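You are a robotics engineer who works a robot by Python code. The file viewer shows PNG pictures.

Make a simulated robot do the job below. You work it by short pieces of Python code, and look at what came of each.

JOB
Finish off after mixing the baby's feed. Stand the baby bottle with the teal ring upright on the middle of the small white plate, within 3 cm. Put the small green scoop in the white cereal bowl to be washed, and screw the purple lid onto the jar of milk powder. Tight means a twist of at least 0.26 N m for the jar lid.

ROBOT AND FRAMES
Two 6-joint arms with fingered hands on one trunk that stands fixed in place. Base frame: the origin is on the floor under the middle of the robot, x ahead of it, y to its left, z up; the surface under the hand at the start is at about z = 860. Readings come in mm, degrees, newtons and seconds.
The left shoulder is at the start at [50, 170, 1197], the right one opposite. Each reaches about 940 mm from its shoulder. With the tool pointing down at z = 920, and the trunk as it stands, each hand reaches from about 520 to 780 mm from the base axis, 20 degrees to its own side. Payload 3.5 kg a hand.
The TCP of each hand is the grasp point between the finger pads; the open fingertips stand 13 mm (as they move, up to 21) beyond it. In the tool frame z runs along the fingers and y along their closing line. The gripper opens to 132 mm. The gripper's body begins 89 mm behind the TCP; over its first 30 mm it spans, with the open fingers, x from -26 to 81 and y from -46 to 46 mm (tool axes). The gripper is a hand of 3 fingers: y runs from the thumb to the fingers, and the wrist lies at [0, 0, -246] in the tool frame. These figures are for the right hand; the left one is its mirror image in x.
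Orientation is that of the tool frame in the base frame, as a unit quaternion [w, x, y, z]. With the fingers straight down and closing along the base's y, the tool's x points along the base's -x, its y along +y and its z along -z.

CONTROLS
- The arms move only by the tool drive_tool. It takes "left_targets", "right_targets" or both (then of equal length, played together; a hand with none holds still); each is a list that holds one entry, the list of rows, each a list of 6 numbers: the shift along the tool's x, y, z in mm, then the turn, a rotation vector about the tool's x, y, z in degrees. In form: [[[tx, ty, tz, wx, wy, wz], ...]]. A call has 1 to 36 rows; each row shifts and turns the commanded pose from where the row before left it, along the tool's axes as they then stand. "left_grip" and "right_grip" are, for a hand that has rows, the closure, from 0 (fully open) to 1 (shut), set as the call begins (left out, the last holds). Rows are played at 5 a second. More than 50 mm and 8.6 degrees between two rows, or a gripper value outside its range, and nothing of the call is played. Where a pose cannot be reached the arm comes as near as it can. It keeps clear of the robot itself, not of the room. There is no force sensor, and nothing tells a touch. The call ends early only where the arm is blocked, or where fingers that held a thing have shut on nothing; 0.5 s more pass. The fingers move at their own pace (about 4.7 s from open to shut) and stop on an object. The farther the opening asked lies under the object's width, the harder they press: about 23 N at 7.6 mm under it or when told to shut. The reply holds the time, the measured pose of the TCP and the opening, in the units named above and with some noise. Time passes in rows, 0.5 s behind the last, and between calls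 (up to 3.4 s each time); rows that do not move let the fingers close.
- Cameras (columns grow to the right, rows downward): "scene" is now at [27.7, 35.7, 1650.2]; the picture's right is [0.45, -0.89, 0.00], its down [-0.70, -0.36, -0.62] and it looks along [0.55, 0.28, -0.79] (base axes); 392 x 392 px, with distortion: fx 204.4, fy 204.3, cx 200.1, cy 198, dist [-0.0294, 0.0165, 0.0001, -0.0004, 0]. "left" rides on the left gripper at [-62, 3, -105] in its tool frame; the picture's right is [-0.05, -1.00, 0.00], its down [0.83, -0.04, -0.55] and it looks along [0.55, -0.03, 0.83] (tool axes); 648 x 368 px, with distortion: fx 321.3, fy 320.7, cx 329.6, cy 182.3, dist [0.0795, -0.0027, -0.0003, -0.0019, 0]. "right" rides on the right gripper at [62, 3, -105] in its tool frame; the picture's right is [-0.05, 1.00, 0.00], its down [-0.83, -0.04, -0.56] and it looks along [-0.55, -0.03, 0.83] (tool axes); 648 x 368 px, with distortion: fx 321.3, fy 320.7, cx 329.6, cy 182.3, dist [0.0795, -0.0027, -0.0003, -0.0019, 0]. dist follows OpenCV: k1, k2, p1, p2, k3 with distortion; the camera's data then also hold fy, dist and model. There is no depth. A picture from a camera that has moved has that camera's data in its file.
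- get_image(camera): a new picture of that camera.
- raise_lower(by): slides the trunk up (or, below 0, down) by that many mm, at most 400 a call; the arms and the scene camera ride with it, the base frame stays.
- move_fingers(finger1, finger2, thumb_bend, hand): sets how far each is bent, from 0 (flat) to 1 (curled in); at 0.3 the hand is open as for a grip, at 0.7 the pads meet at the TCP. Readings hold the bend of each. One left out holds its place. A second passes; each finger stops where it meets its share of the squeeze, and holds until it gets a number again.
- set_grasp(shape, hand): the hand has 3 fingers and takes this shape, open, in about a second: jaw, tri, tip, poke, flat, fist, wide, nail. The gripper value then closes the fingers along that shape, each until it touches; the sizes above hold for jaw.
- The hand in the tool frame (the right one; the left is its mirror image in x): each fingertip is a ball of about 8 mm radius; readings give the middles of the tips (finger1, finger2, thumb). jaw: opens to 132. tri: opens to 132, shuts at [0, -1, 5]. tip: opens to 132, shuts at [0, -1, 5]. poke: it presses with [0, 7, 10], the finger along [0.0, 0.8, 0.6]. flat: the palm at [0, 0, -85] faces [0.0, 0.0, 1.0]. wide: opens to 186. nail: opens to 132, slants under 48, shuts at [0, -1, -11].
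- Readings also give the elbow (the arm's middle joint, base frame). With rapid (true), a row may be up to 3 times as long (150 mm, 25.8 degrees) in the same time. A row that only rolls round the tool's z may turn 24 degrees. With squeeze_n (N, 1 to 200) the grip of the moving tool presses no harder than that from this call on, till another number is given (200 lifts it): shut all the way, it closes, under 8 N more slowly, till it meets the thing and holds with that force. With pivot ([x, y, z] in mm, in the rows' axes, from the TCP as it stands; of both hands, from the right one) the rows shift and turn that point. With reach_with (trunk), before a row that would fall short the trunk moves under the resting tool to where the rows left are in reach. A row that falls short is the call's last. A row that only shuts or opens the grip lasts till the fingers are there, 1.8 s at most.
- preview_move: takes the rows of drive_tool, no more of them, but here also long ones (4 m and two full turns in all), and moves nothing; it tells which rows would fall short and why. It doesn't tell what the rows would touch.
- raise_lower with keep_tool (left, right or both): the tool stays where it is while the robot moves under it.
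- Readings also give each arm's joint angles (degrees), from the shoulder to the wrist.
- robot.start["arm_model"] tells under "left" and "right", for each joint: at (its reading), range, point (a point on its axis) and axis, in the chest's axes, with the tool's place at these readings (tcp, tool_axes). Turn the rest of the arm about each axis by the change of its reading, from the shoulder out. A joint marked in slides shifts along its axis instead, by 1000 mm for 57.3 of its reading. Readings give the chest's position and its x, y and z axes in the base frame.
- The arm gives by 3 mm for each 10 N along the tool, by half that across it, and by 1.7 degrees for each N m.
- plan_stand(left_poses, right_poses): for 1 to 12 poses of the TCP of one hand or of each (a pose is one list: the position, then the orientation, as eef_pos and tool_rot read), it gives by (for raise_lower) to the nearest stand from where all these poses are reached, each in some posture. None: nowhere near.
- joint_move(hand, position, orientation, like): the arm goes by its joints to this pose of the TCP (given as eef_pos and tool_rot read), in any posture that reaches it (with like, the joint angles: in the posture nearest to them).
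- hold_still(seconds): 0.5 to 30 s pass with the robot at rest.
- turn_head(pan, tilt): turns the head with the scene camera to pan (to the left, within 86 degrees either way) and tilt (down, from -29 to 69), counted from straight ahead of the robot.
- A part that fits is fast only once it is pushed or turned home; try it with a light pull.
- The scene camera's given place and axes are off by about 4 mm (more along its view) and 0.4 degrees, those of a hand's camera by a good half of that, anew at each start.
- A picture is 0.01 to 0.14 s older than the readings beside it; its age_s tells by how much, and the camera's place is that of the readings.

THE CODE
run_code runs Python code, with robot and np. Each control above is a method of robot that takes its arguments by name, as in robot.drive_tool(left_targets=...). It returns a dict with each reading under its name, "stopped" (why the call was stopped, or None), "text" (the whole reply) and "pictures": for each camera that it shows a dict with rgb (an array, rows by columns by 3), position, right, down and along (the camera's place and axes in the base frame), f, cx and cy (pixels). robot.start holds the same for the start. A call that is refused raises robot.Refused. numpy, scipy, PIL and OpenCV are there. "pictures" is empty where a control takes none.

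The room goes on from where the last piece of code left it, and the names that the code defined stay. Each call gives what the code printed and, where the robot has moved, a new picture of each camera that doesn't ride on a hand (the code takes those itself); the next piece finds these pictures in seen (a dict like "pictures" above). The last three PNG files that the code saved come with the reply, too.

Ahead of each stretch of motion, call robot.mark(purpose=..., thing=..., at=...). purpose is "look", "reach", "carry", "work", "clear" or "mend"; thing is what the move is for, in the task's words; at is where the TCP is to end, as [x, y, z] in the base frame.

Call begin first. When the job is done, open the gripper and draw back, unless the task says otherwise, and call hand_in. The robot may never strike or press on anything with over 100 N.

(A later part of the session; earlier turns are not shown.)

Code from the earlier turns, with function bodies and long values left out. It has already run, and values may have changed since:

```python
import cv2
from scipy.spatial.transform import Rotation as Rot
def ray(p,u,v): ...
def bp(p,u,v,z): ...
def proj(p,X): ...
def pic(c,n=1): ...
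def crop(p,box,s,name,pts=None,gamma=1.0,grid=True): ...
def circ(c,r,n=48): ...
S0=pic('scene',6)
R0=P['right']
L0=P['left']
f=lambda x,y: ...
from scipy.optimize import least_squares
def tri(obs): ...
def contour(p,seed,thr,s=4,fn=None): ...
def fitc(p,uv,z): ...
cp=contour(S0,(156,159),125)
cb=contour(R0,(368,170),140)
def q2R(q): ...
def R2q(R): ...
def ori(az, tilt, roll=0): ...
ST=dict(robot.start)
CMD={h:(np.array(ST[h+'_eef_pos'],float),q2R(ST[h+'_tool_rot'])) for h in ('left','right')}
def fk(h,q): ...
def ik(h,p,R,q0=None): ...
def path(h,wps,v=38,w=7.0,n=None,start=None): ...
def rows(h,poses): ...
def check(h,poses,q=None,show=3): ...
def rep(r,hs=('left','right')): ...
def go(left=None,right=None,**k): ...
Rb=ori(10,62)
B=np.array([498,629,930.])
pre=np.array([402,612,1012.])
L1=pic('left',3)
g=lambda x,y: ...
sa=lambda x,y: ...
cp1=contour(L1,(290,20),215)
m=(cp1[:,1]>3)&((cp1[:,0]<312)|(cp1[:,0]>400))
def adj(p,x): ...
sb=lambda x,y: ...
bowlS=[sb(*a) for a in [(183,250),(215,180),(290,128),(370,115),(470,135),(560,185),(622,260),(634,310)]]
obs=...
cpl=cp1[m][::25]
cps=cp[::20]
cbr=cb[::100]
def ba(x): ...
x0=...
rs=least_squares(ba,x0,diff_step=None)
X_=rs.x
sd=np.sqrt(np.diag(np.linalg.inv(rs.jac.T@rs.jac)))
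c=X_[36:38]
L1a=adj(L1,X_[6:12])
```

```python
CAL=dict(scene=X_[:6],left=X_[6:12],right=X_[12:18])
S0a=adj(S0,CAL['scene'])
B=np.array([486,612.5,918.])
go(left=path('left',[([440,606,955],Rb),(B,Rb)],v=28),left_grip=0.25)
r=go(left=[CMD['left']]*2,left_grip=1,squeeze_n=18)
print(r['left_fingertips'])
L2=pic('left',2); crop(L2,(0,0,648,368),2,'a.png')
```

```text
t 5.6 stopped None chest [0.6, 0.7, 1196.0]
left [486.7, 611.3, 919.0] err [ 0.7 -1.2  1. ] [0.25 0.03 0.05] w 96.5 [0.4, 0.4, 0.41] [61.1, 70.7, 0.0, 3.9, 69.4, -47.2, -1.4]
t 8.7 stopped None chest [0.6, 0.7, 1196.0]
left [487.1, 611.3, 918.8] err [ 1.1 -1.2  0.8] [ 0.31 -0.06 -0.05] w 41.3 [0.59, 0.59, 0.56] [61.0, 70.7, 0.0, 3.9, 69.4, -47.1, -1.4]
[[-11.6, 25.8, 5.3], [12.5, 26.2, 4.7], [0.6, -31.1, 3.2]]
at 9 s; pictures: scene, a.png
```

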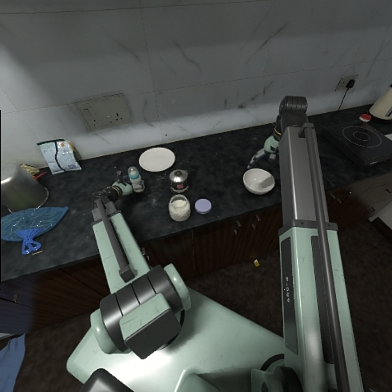

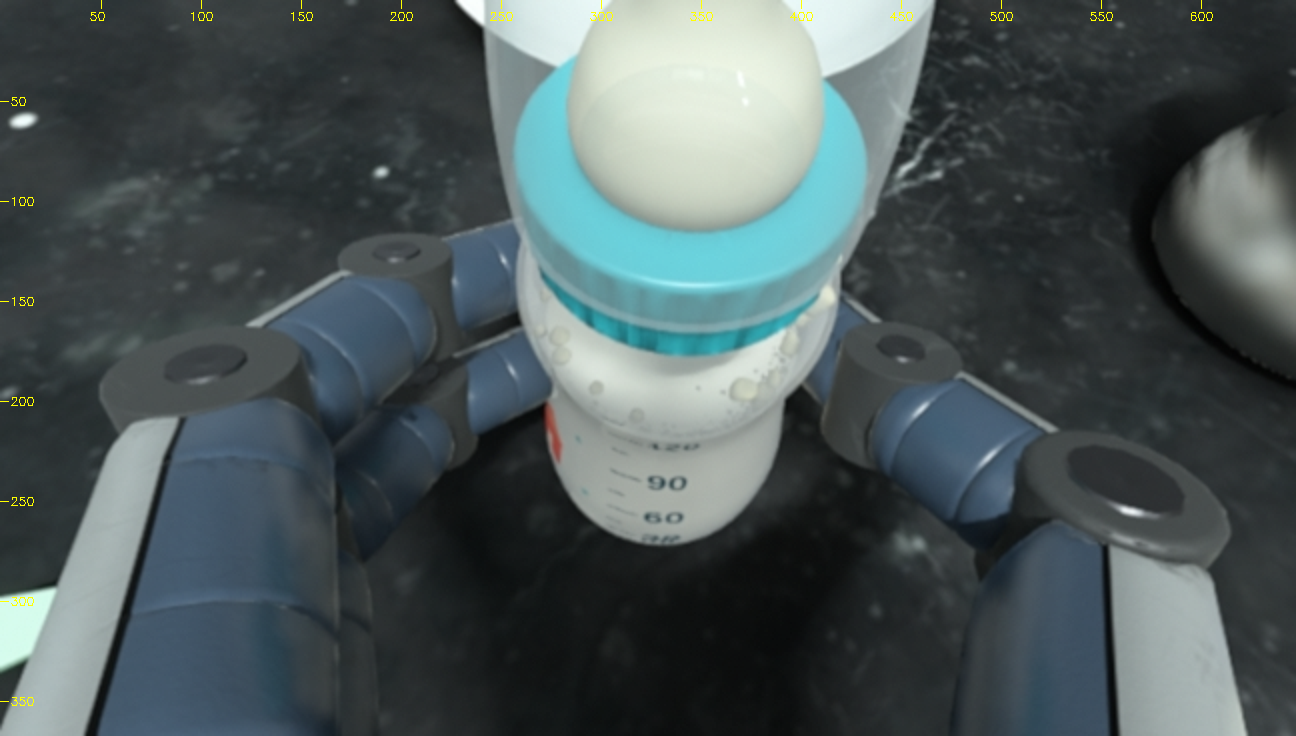

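```python
L2a=adj(L2,CAL['left'])
print(tri([(L1a,*g(294,159.5)),(L2a,*g(23,121))]),tri([(L1a,*g(508,189)),(L2a,*g(381.5,172.5))]))
print(tri([(L1a,*g(689,347)),(L2a,*g(667,483))]),tri([(L1a,*g(707,172)),(L2a,*g(695,108))]))
robot.mark(purpose='carry',thing='baby bottle with the teal ring',at=[698,643,925])
Rp=ori(18,62)
pl=path('left',[([505,615,958],Rb),([600,629,972],ori(14,62)),([698,644,948],Rp)],v=26)
r=go(left=pl)
L3=pic('left',4); L3a=adj(L3,CAL['left']); crop(L3,(0,0,648,368),2,'a.png')
S=adj(pic('scene',4),CAL['scene']); crop(S,(110,120,200,200),10,'b.png')
```

```text
(array([555.14431112, 828.11744758, 857.19544873]), [array([-0. , -0.5]), array([0.1, 0.9])]) (array([565.3509365 , 719.65130875, 855.24588664]), [array([ 0. , -0.4]), array([-0. ,  0.6])])
(array([463.52927195, 606.75005053, 903.22448616]), [array([2. , 0.3]), array([-4. , -0.7])]) (array([495.16189514, 611.76959099, 962.19458992]), [array([ 1.9, -0.5]), array([-4.7,  1.2])])
t 12.2 stopped None chest [1.0, 0.8, 1196.0]
left [699.7, 643.4, 950.2] err [ 1.7 -0.6  2.2] [ 0.07  0.   -0.24] w 41.3 [0.59, 0.59, 0.56] [42.6, 77.7, 0.0, 11.1, 52.1, -27.9, 29.1]
at 12 s; pictures: scene, a.png, b.png
```

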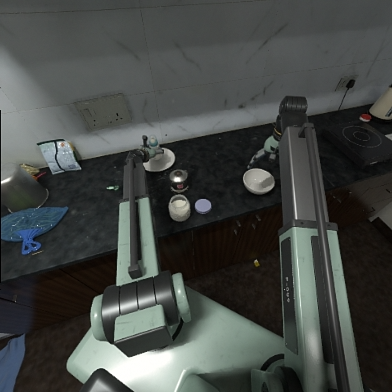

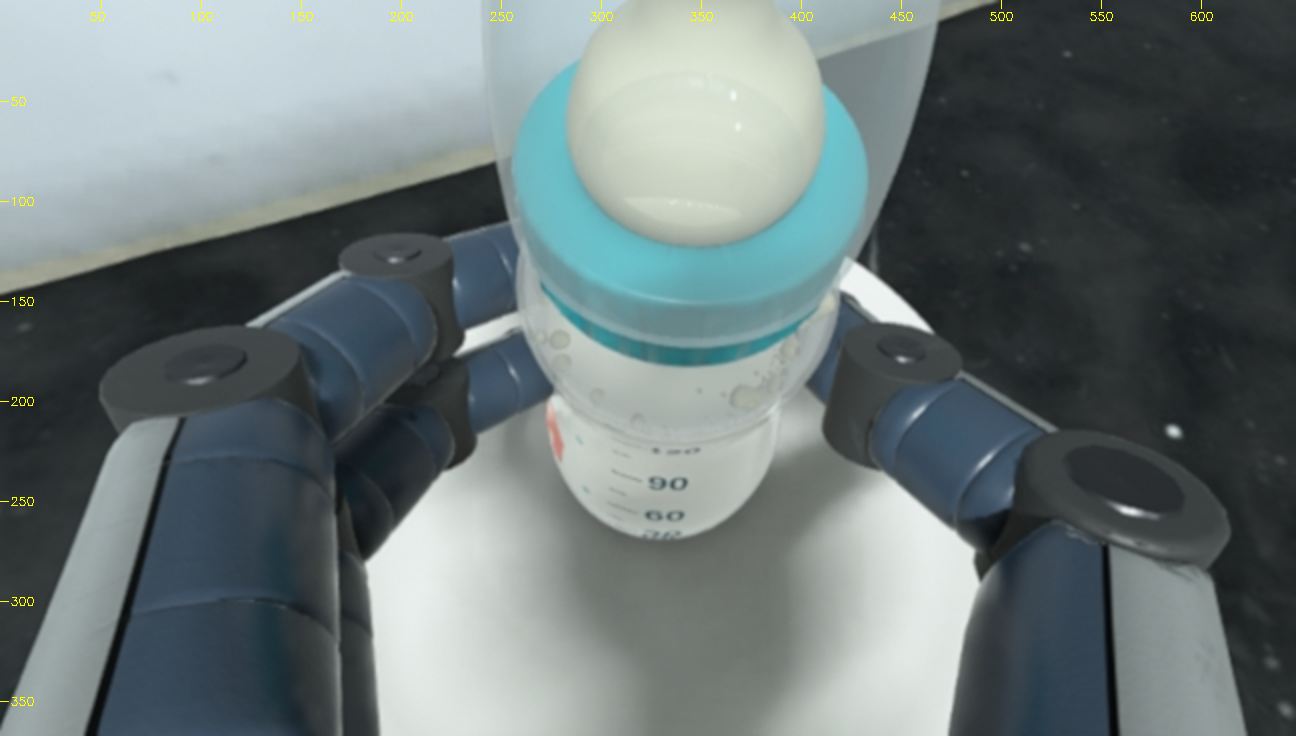

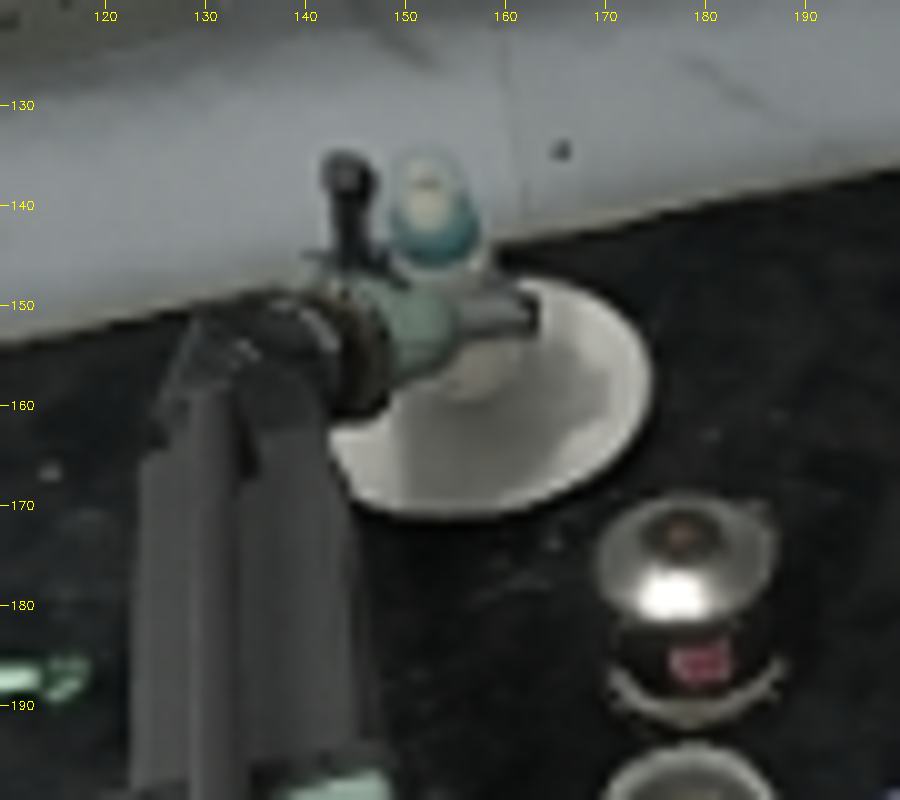

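```python
for uv in [(850,257),(900,296),(932,331),(470,327)]:
    X=bp(L3a,*g(*uv),877);print(X.round(),np.linalg.norm(X[:2]-[700,643]).round(1))
r=go(left=path('left',[([698,644,923],Rp)],v=7))
L4=pic('left',3); crop(L4,(0,0,648,368),2,'a.png')
def shift(a,b,box):
    x0,y0,x1,y1=box;A=cv2.cvtColor(a['rgb'],cv2.COLOR_RGB2GRAY);Bq=cv2.cvtColor(b['rgb'],cv2.COLOR_RGB2GRAY)
    up=lambda z:cv2.resize(z,None,fx=4,fy=4,interpolation=cv2.INTER_CUBIC)
    m=cv2.matchTemplate(up(Bq[y0-15:y1+15,x0-15:x1+15]),up(A[y0:y1,x0:x1]),cv2.TM_CCOEFF_NORMED)
    _,s,_,l=cv2.minMaxLoc(m);return np.array(l)/4-15,round(s,2)
print(shift(L3,L4,(315,235,350,265)),shift(L3,L4,(290,100,400,190)),shift(L3,L2,(315,235,350,265)),shift(L3,L2,(290,100,400,190)))
```

```text
[793. 604. 877.] 101.3
[783. 585. 877.] 101.5
[773. 573. 877.] 101.3
[722. 712. 877.] 72.2
t 13.8 stopped None chest [0.8, 0.6, 1196.1]
left [699.5, 643.6, 924.9] err [ 1.5 -0.4  1.9] [ 0.07  0.   -0.24] w 41.3 [0.59, 0.59, 0.56] [42.6, 75.5, 0.0, 11.5, 55.7, -26.6, 25.0]
(array([ 0.  , -0.25]), 0.98) (array([ 0.5, -2. ]), 0.99) (array([-0.5 ,  0.25]), 0.86) (array([-0.25, -6.5 ]), 0.81)
at 14 s; pictures: scene, a.png
```

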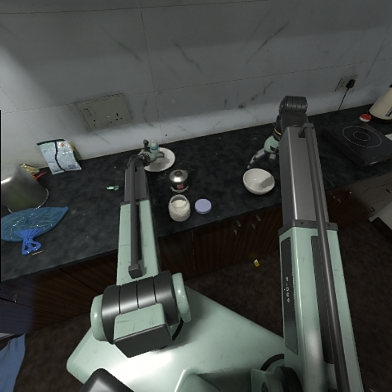

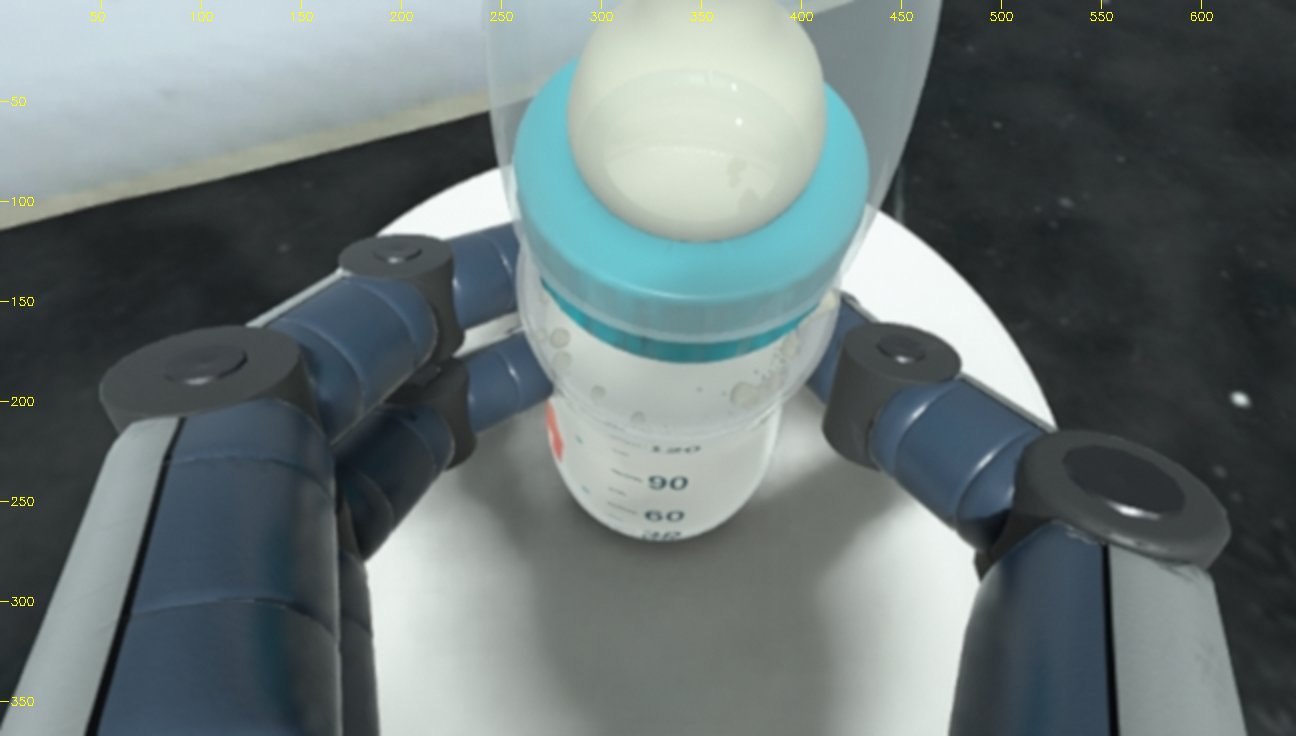

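```python
sc=lambda x,y:(140+x/10-.5,170+y/10-.5)
for z in (876,880):print(bp(L1a,*sc(768,325),z).round(1),bp(L1a,*sc(226,474),z).round(1))
print(bp(L1a,*sc(226,474),860).round(1), bp(L1a,*sc(808,398),859).round(1))
robot.mark(purpose='clear',thing='baby bottle with the teal ring',at=[615,617,972])
p=np.array([698,644,922.3])
r=go(left=[(p,Rp)]*3,left_grip=0.38)
Rs=ori(103,0)
pl=path('left',[(p-Rp.apply([0,0,50]),Rp),(p-Rp.apply([0,0,100]),Rp),([510,655,975],ori(60,30)),([430,704,935],Rs)],v=32,w=7.5)
check('left',pl)
print(robot.preview_move(left_targets=[rows('left',pl)])['text'])
crop(pic('left'),(0,0,648,368),2,'a.png')
```

```text
[430.2 704.  876. ] [409.9 738.4 876. ]
[428.7 702.3 880. ] [408.7 736.2 880. ]
[414.6 747.4 860. ] [431.  705.4 859. ]
t 15.4 stopped None chest [0.8, 0.7, 1196.0]
left [697.7, 644.5, 924.2] err [-0.3  0.5  1.9] [-0.04  0.09 -0.29] w 82.0 [0.45, 0.45, 0.45] [42.6, 75.4, 0.0, 11.4, 55.8, -26.6, 25.0]
0 [691. 642. 926.] [ 43.1  75.3   0.   11.   56.1 -26.8  24.6]  
3 [620. 618. 967.] [ 46.4  77.8   0.    6.8  55.  -30.8  25. ]  
6 [569. 625. 973.] [ 45.1  82.4   0.    5.1  19.5 -34.4  68.2]  
9 [530. 644. 975.] [ 43.8  87.2   0.    6.1  -3.1 -50.1  98.7]  
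12 [494. 663. 973.] [ 45.2  90.    0.    8.3  -8.4 -66.6 114.6]  
15 [460. 683. 959.] [ 49.6  90.2   0.   10.7  -5.  -78.7 126.6]  
18 [433. 702. 937.] [ 54.1  88.8   0.   13.2  -0.5 -87.7 137.2]  
19 [430. 704. 935.] [ 54.6  88.6   0.   13.5   0.  -88.6 138.4]  
every row is in reach
left fingertips at the last pose, as now bent (base frame): [[380.0, 704.0, 931.0], [386.0, 681.0, 931.0], [480.0, 715.0, 932.0]]
at 15 s; pictures: scene, a.png
```

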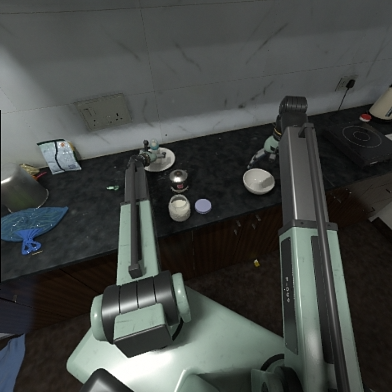

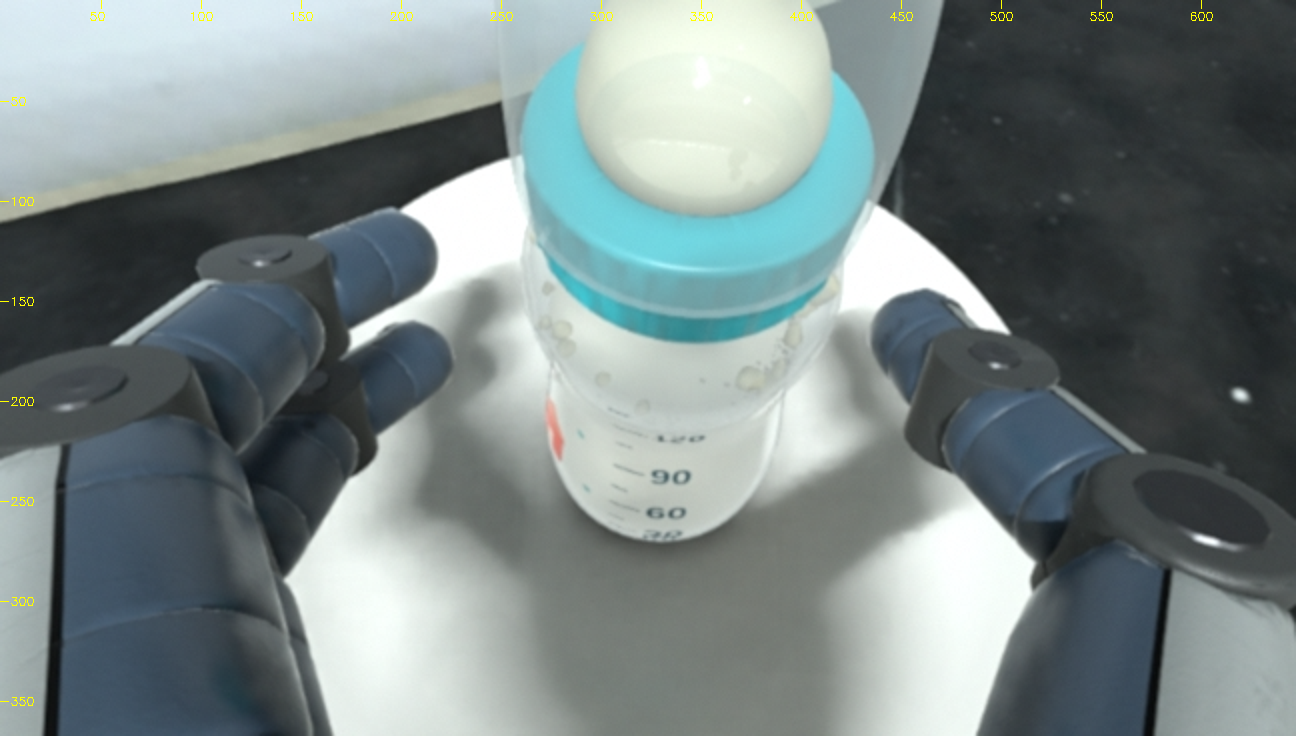

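```python
Rs=ori(116,0)
pl=path('left',[(p-Rp.apply([0,0,50]),Rp),(p-Rp.apply([0,0,100]),Rp),([510,655,975],ori(66,30)),([430,704,925],Rs)],v=32,w=7.5)
robot.mark(purpose='reach',thing='small green scoop',at=[430,704,875])
r=go(left=pl)
L5=pic('left',3); L5a=adj(L5,CAL['left']); crop(L5,(0,0,648,368),2,'a.png')
S=adj(pic('scene',4),CAL['scene']); crop(S,(100,120,200,200),10,'b.png')
```

```text
t 20.2 stopped None chest [0.7, 0.8, 1196.0]
left [431.2, 703.3, 926.7] err [ 1.2 -0.7  1.7] [-0.1   0.06  0.24] w 82.0 [0.45, 0.45, 0.45] [54.5, 88.0, 0.0, 13.5, 0.0, -87.9, 151.7]
at 20 s; pictures: scene, a.png, b.png
```

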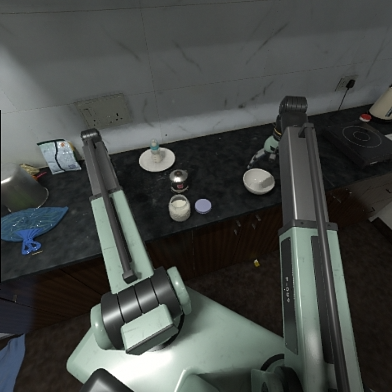

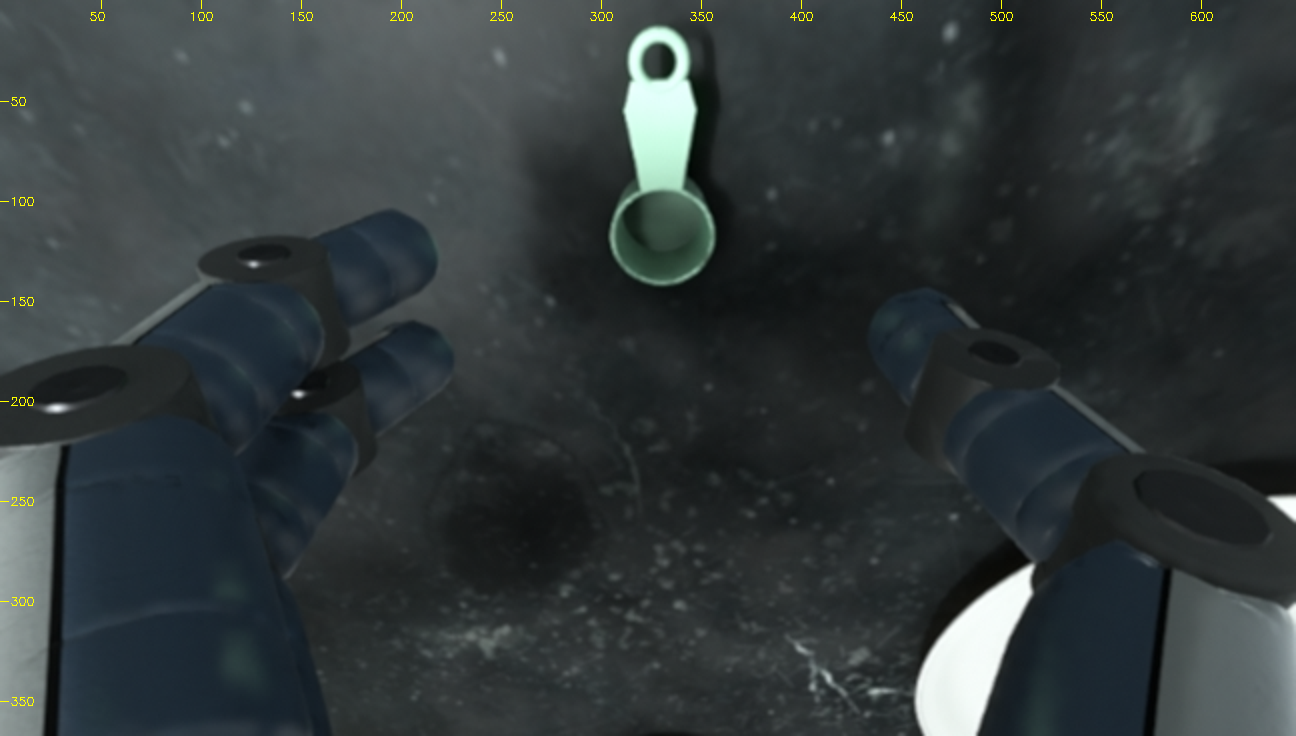

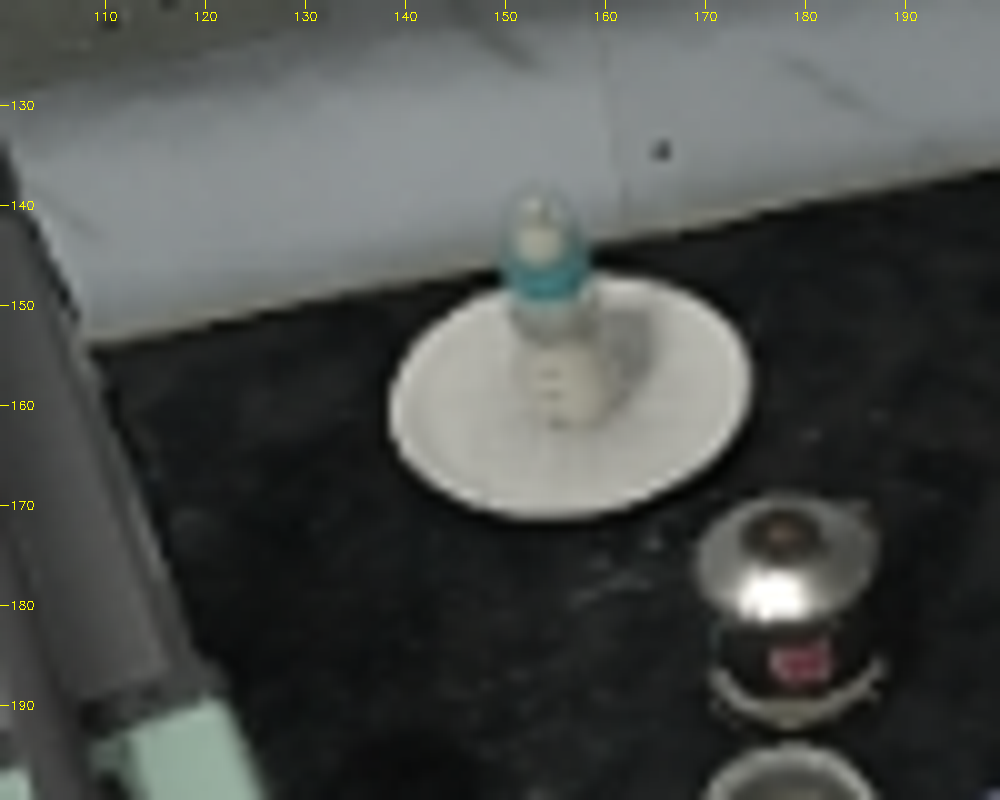

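```python
print('cup',tri([(L1a,*sc(768,325)),(L5a,*g(662.5,237))]))
print('ring',tri([(L1a,*sc(226,474)),(L5a,*g(659,61))]))
print('speck',tri([(L1a,*g(508,189)),(L2a,*g(381.5,172.5))]), proj(L5a,[565,719.6,856])*2)
print('s2',tri([(L1a,*sc(709,131)),(L5a,*g(888,138))]),tri([(L1a,*sc(879,75)),(L5a,*g(772,194))]))
print('s3',tri([(L3a,*g(1174,431)),(adj(L4,CAL['left']),*g(1240,399))]))
print(bp(L5a,*g(610,237),877),bp(L5a,*g(715,237),877))
print('bottle', bp(S,153.3,143.3,972+4))
```

```text
cup (array([431.23358866, 703.84420853, 876.03170912]), [array([ 0.6, -1.1]), array([-1.3, -1.4])])
ring (array([410.98064876, 738.5612416 , 875.33966591]), [array([ 0.8, -1. ]), array([-1.4, -1.7])])
speck (array([565.3509365 , 719.65130875, 855.24588664]), [array([ 0. , -0.4]), array([-0. ,  0.6])]) [[1049.34035949  358.77123956]]
s2 (array([484.55165033, 746.44879748, 810.27709478]), [array([ 2.2, -7.9]), array([-10.7,  -7.9])]) (array([465.44983157, 717.82006   , 842.16320595]), [array([-2.1,  4. ]), array([4.8, 5.3])])
s3 (array([776.60869534, 488.05091539, 857.23215498]), [array([-0.2, -0.2]), array([0.3, 0.2])])
[420.36946201 697.35878505 877.        ] [443.64452347 710.40569262 877.        ]
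bottle [702.9291251  647.18370893 976.        ]
at 20 s; pictures: none, as the robot has not moved
```

```python
r=go(left=path('left',[([430.5,704.5,872],Rs)],v=14),left_grip=0.66)
r=go(left=[CMD['left']],left_grip=1,squeeze_n=8)
print(r['left_fingertips'])
L6=pic('left',2); crop(L6,(0,0,648,368),2,'a.png')
```

```text
t 21.9 stopped None chest [0.7, 0.6, 1196.1]
left [430.9, 705.0, 874.5] err [0.4 0.5 2.5] [-0.1   0.06  0.09] w 44.2 [0.57, 0.57, 0.57] [54.5, 83.4, 0.0, 13.8, 0.0, -83.5, 151.7]
t 25.8 stopped None chest [0.6, 0.7, 1196.0]
left [430.9, 703.8, 873.7] err [ 0.4 -0.7  1.7] [-0.1   0.06  0.09] w 0.0 [0.71, 0.71, 0.7] [54.5, 83.4, 0.0, 13.7, 0.1, -83.4, 151.6]
[[-12.3, 5.8, 4.1], [11.8, 5.5, 5.2], [-0.5, -1.7, 1.6]]
at 26 s; pictures: scene, a.png
```

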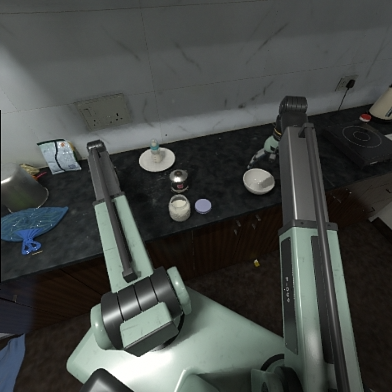

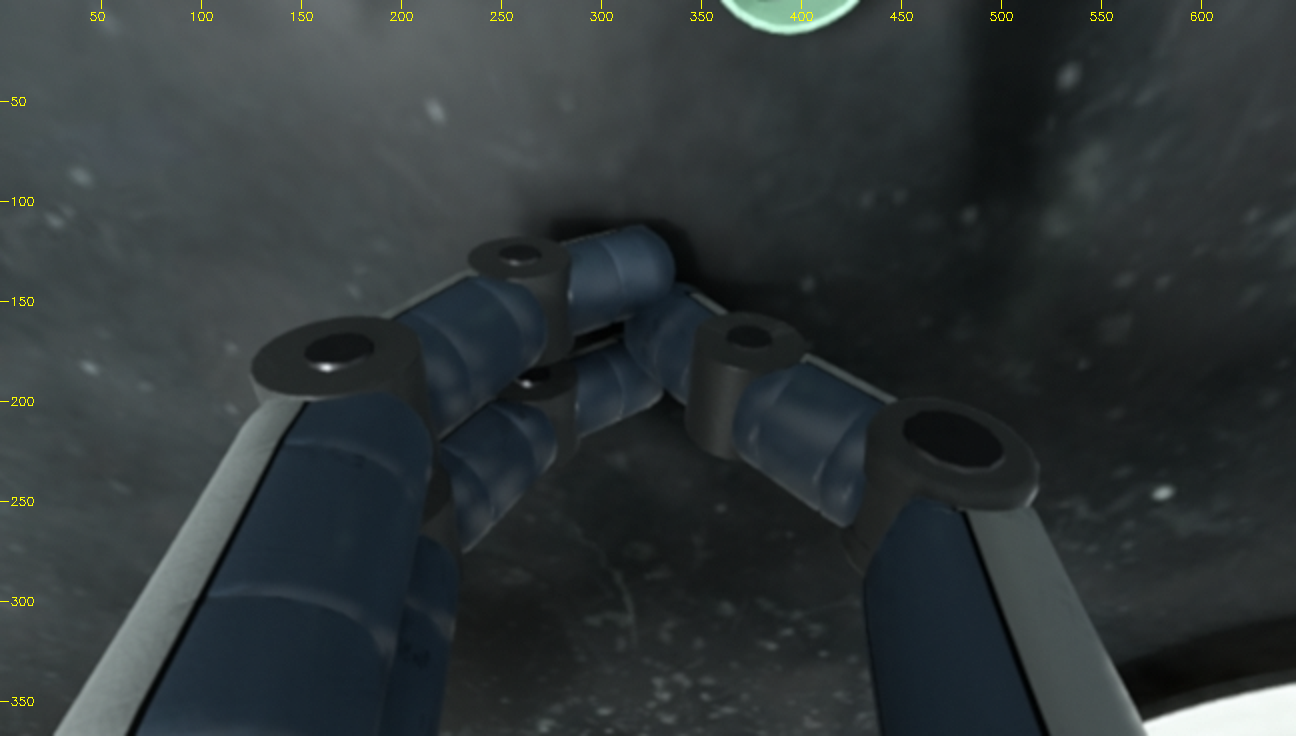

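```python
L6a=adj(L6,CAL['left'])
uv=[g(722,0),g(745,21),g(790,34),g(830,23),g(859,0)]
for z in (870,876,882):print(fitc(L6a,uv,z))
print(tri([(L5a,*g(888,138)),(L6a,*g(1069,76))]),tri([(L5a,*g(550,301)),(L6a,*g(435,111))]))
L6b=pic('left',3)
crop(L6b,(330,0,460,60),8,'a.png')
S=adj(pic('scene',4),CAL['scene']); crop(S,(60,130,160,220),10,'b.png',gamma=.7)
```

```text
(array([416.5, 769. ,  13.5]), np.float64(0.05))
(array([415.6, 768.5,  12.7]), np.float64(0.04))
(array([414.6, 768. ,  12. ]), np.float64(0.04))
(array([434.48648722, 759.43215459, 932.7846058 ]), [array([ -6.4, -33.6]), array([ 8.7, 67.8])]) (array([ 404.8493074 ,  772.93373926, 1038.75388663]), [array([-266.2,  148.8]), array([ 51.4, -27.5])])
at 26 s; pictures: a.png, b.png
```

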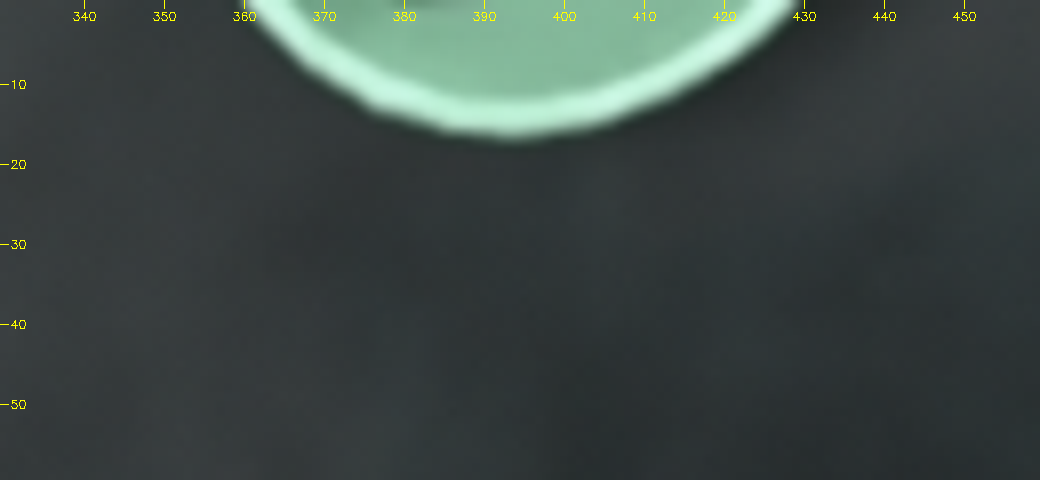

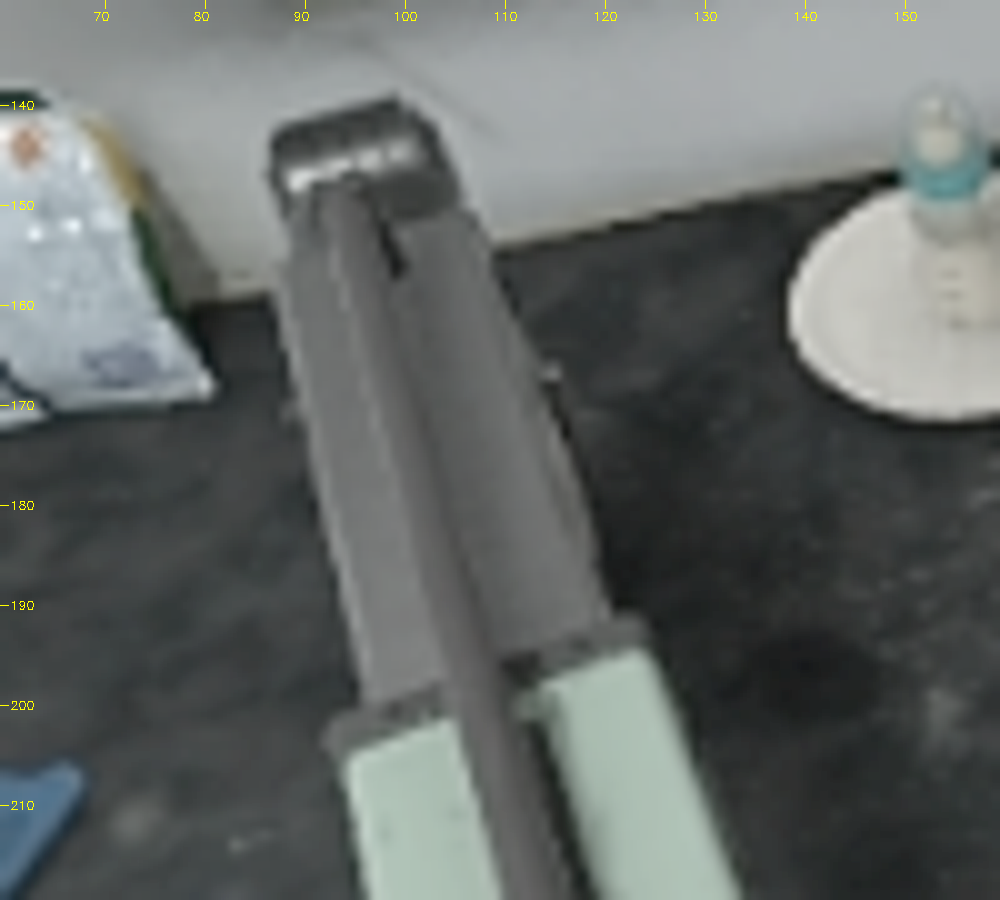

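```python
def tilted(az,t,taz): return Rot.from_rotvec(np.radians(t)*np.array([np.sin(np.radians(taz)),-np.cos(np.radians(taz)),0]))*ori(az,0)
Rs2=tilted(112,3.5,58); print(Rs2.apply([0,0,1]))
pl=path('left',[([428,716,903],tilted(115,1,58)),([416,766,918],Rs2)],v=16)
check('left',pl); check('left',[(np.array([416,769,872.]),Rs2)])
robot.mark(purpose='mend',thing='small green scoop',at=[416,768,873])
r=go(left=pl,left_grip=0.62,squeeze_n=200)
L7=pic('left',3); L7a=adj(L7,CAL['left']); crop(L7,(0,0,648,368),2,'a.png');crop(L7,(250,0,420,190),5,'b.png')
```

```text
[ 0.0323508  0.0517721 -0.9981348]
0 [430. 705. 877.] [ 54.7  83.6   0.   13.7   0.  -83.5 151.2]  
3 [427. 722. 907.] [ 55.7  86.2  -0.   13.9  -0.  -84.8 148.7]  
6 [417. 761. 918.] [ 58.2  87.2  -0.   15.    0.  -83.9 144. ]  
7 [416. 766. 918.] [ 58.5  87.2  -0.   15.2   0.1 -83.7 143.5]  
0 [416. 769. 872.] [ 58.6  83.4  -0.   15.5   0.1 -79.9 143.3]  
t 27.9 stopped None chest [0.7, 0.9, 1196.0]
left [416.0, 767.1, 919.4] err [0.  1.1 1.4] [-0.18  0.25  0.02] w 49.5 [0.55, 0.55, 0.55] [58.4, 87.5, 0.0, 15.2, 0.0, -84.1, 143.5]
at 28 s; pictures: scene, a.png, b.png
```

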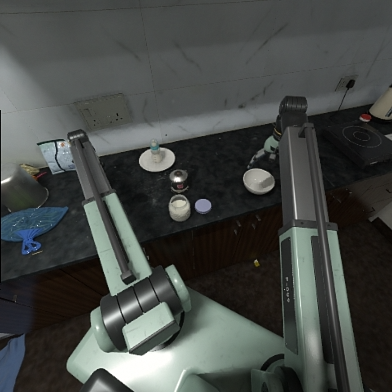

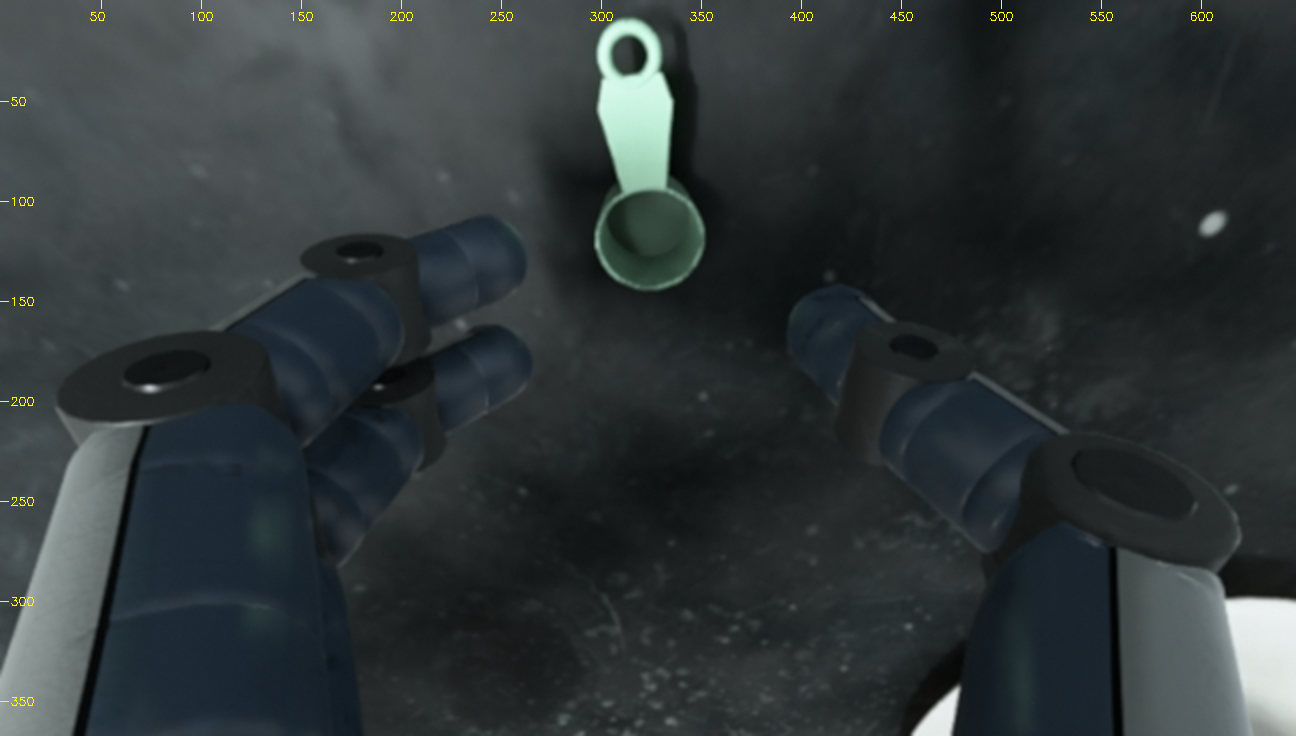

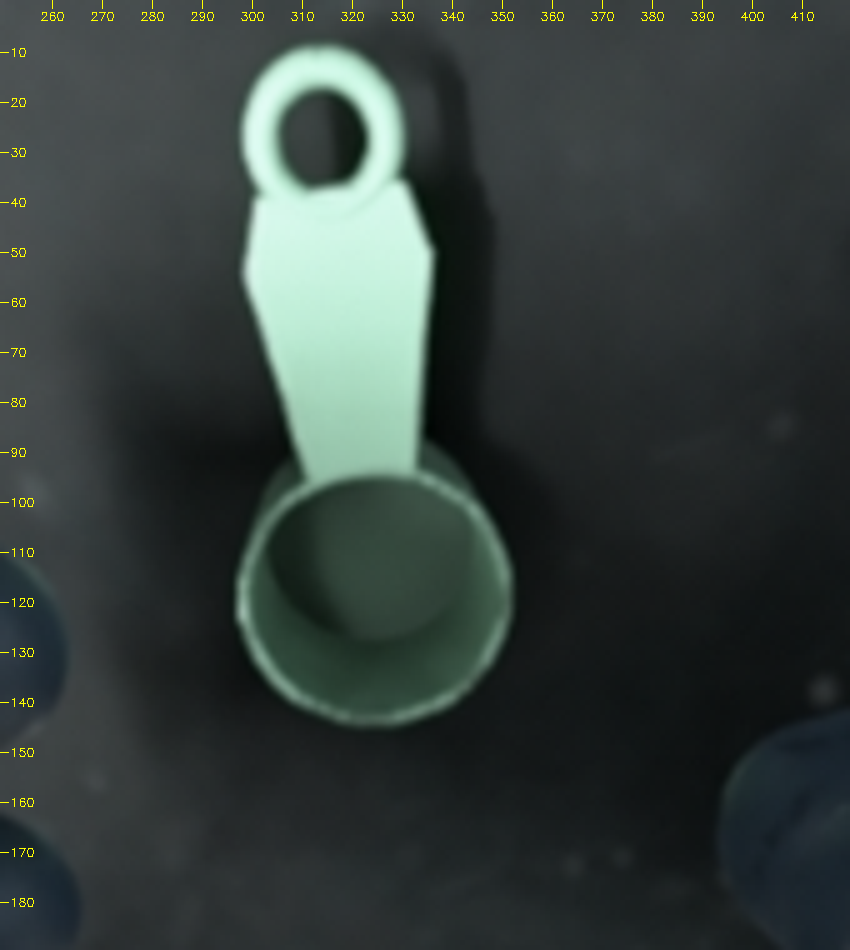

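```python
h5=lambda x,y:(250+x/5-.5,y/5-.5)
uv7=[h5(*a) for a in [(237,605),(262,675),(310,712),(372,727),(440,710),(492,660),(514,590),(495,528),(450,483),(265,517)]]
for z in (873,876,879):print(fitc(L7a,uv7,z),fitc(L6a,uv,z))
print('floor',fitc(L7a,[h5(*a) for a in [(267,550),(300,612),(375,641),(450,615),(484,545)]],858.5))
print(tri([(L1a,*g(294,159.5)),(L2a,*g(23,121)),(L7a,*g(1212,223))]))
def tipsW(h): return q2R(ST[h+'_tool_rot']).apply(np.array(ST[h+'_fingertips']))+ST[h+'_eef_pos']
def sph(p,c,r,n=40):
    d=c-p['position'];d/=np.linalg.norm(d);a=np.cross(d,[1,0,0]);a/=np.linalg.norm(a);b=np.cross(d,a);t=np.linspace(0,6.283,n)[:,None]
    return c+r*(np.cos(t)*a+np.sin(t)*b)
print(ST['left_fingertips'])
T=q2R(ST['left_tool_rot']).apply([[-12,32.5,5],[12,32.5,5],[0,-33.3,4]])+ST['left_eef_pos']
crop(L7a,(200,80,460,230),5,'a.png',pts=np.vstack([sph(L7a,c,8) for c in T]),gamma=.6)
```

```text
(array([416. , 766.6,  13.8]), np.float64(0.1)) (array([416. , 768.7,  13.1]), np.float64(0.05))
(array([415.5, 767.6,  13.5]), np.float64(0.1)) (array([415.6, 768.5,  12.7]), np.float64(0.04))
(array([414.9, 768.6,  13.2]), np.float64(0.1)) (array([415.1, 768.2,  12.4]), np.float64(0.04))
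floor (array([416.1, 768.1,  11.7]), np.float64(0.1))
(array([553.69155131, 825.62420902, 859.87701827]), [array([ 0.5, -1. ]), array([-1.1, -0.3]), array([-2.3, -1.1])])
[[-12.1, 33.4, 4.7], [12.2, 33.4, 4.7], [-0.1, -33.6, 4.0]]
at 28 s; pictures: a.png
```

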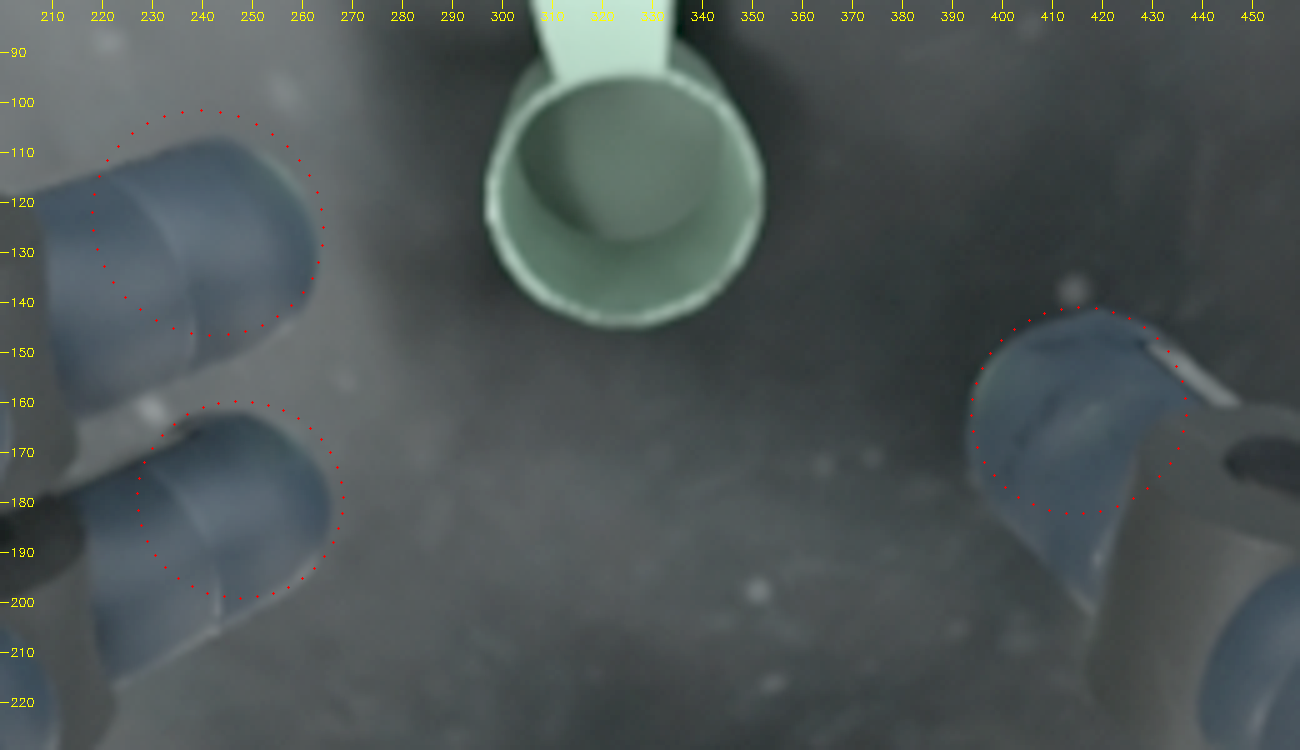

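```python
r=go(left=path('left',[([416.5,767.8,871.5],Rs2)],v=14),left_grip=0.72)
L8=pic('left',3); L8a=adj(L8,CAL['left'])
crop(L8a,(220,80,440,230),5,'a.png',pts=circ([415.5,768,876],13.4),gamma=.6)
print(q2R(ST['left_tool_rot']).inv().apply(np.array([415.5,768,868])-ST['left_eef_pos']))
```

```text
t 29.8 stopped None chest [0.4, 0.4, 1196.1]
left [416.5, 768.8, 874.7] err [0.  1.  3.2] [-0.24  0.16  0.02] w 36.8 [0.59, 0.6, 0.59] [58.5, 83.8, 0.0, 15.5, 0.0, -80.6, 143.4]
[0.58641789 1.52883468 6.62184103]
at 30 s; pictures: scene, a.png
```

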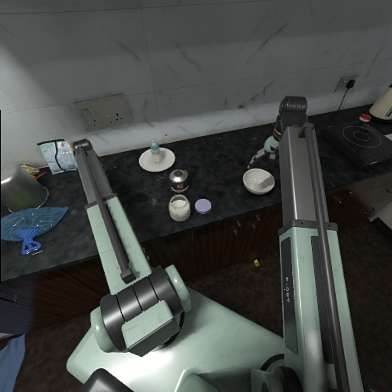

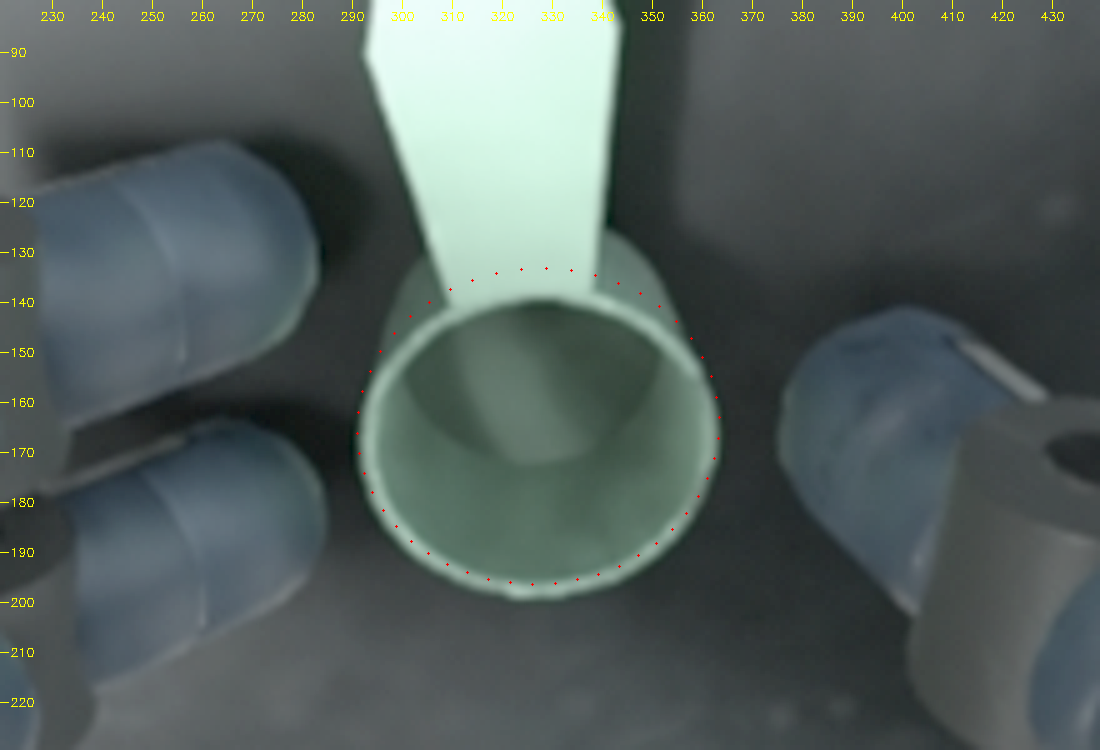

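```python
p=np.array([416.6,767.5,872.])
r=go(left=[(p,Rs2)]*3,left_grip=0.855)
print(r['left_fingertips'])
L9=pic('left',3); L9a=adj(L9,CAL['left'])
crop(L9a,(200,10,460,230),4,'a.png',gamma=.6)
```

```text
t 31.9 stopped None chest [0.5, 0.6, 1196.0]
left [416.9, 767.5, 875.1] err [0.3 0.  3.1] [ 0.27  0.09 -0.14] w 19.6 [0.65, 0.64, 0.65] [58.4, 83.7, 0.0, 15.5, -0.2, -80.1, 143.5]
[[-12.3, 15.8, 4.5], [12.1, 18.9, 3.9], [-0.8, -17.3, 3.9]]
at 32 s; pictures: scene, a.png
```

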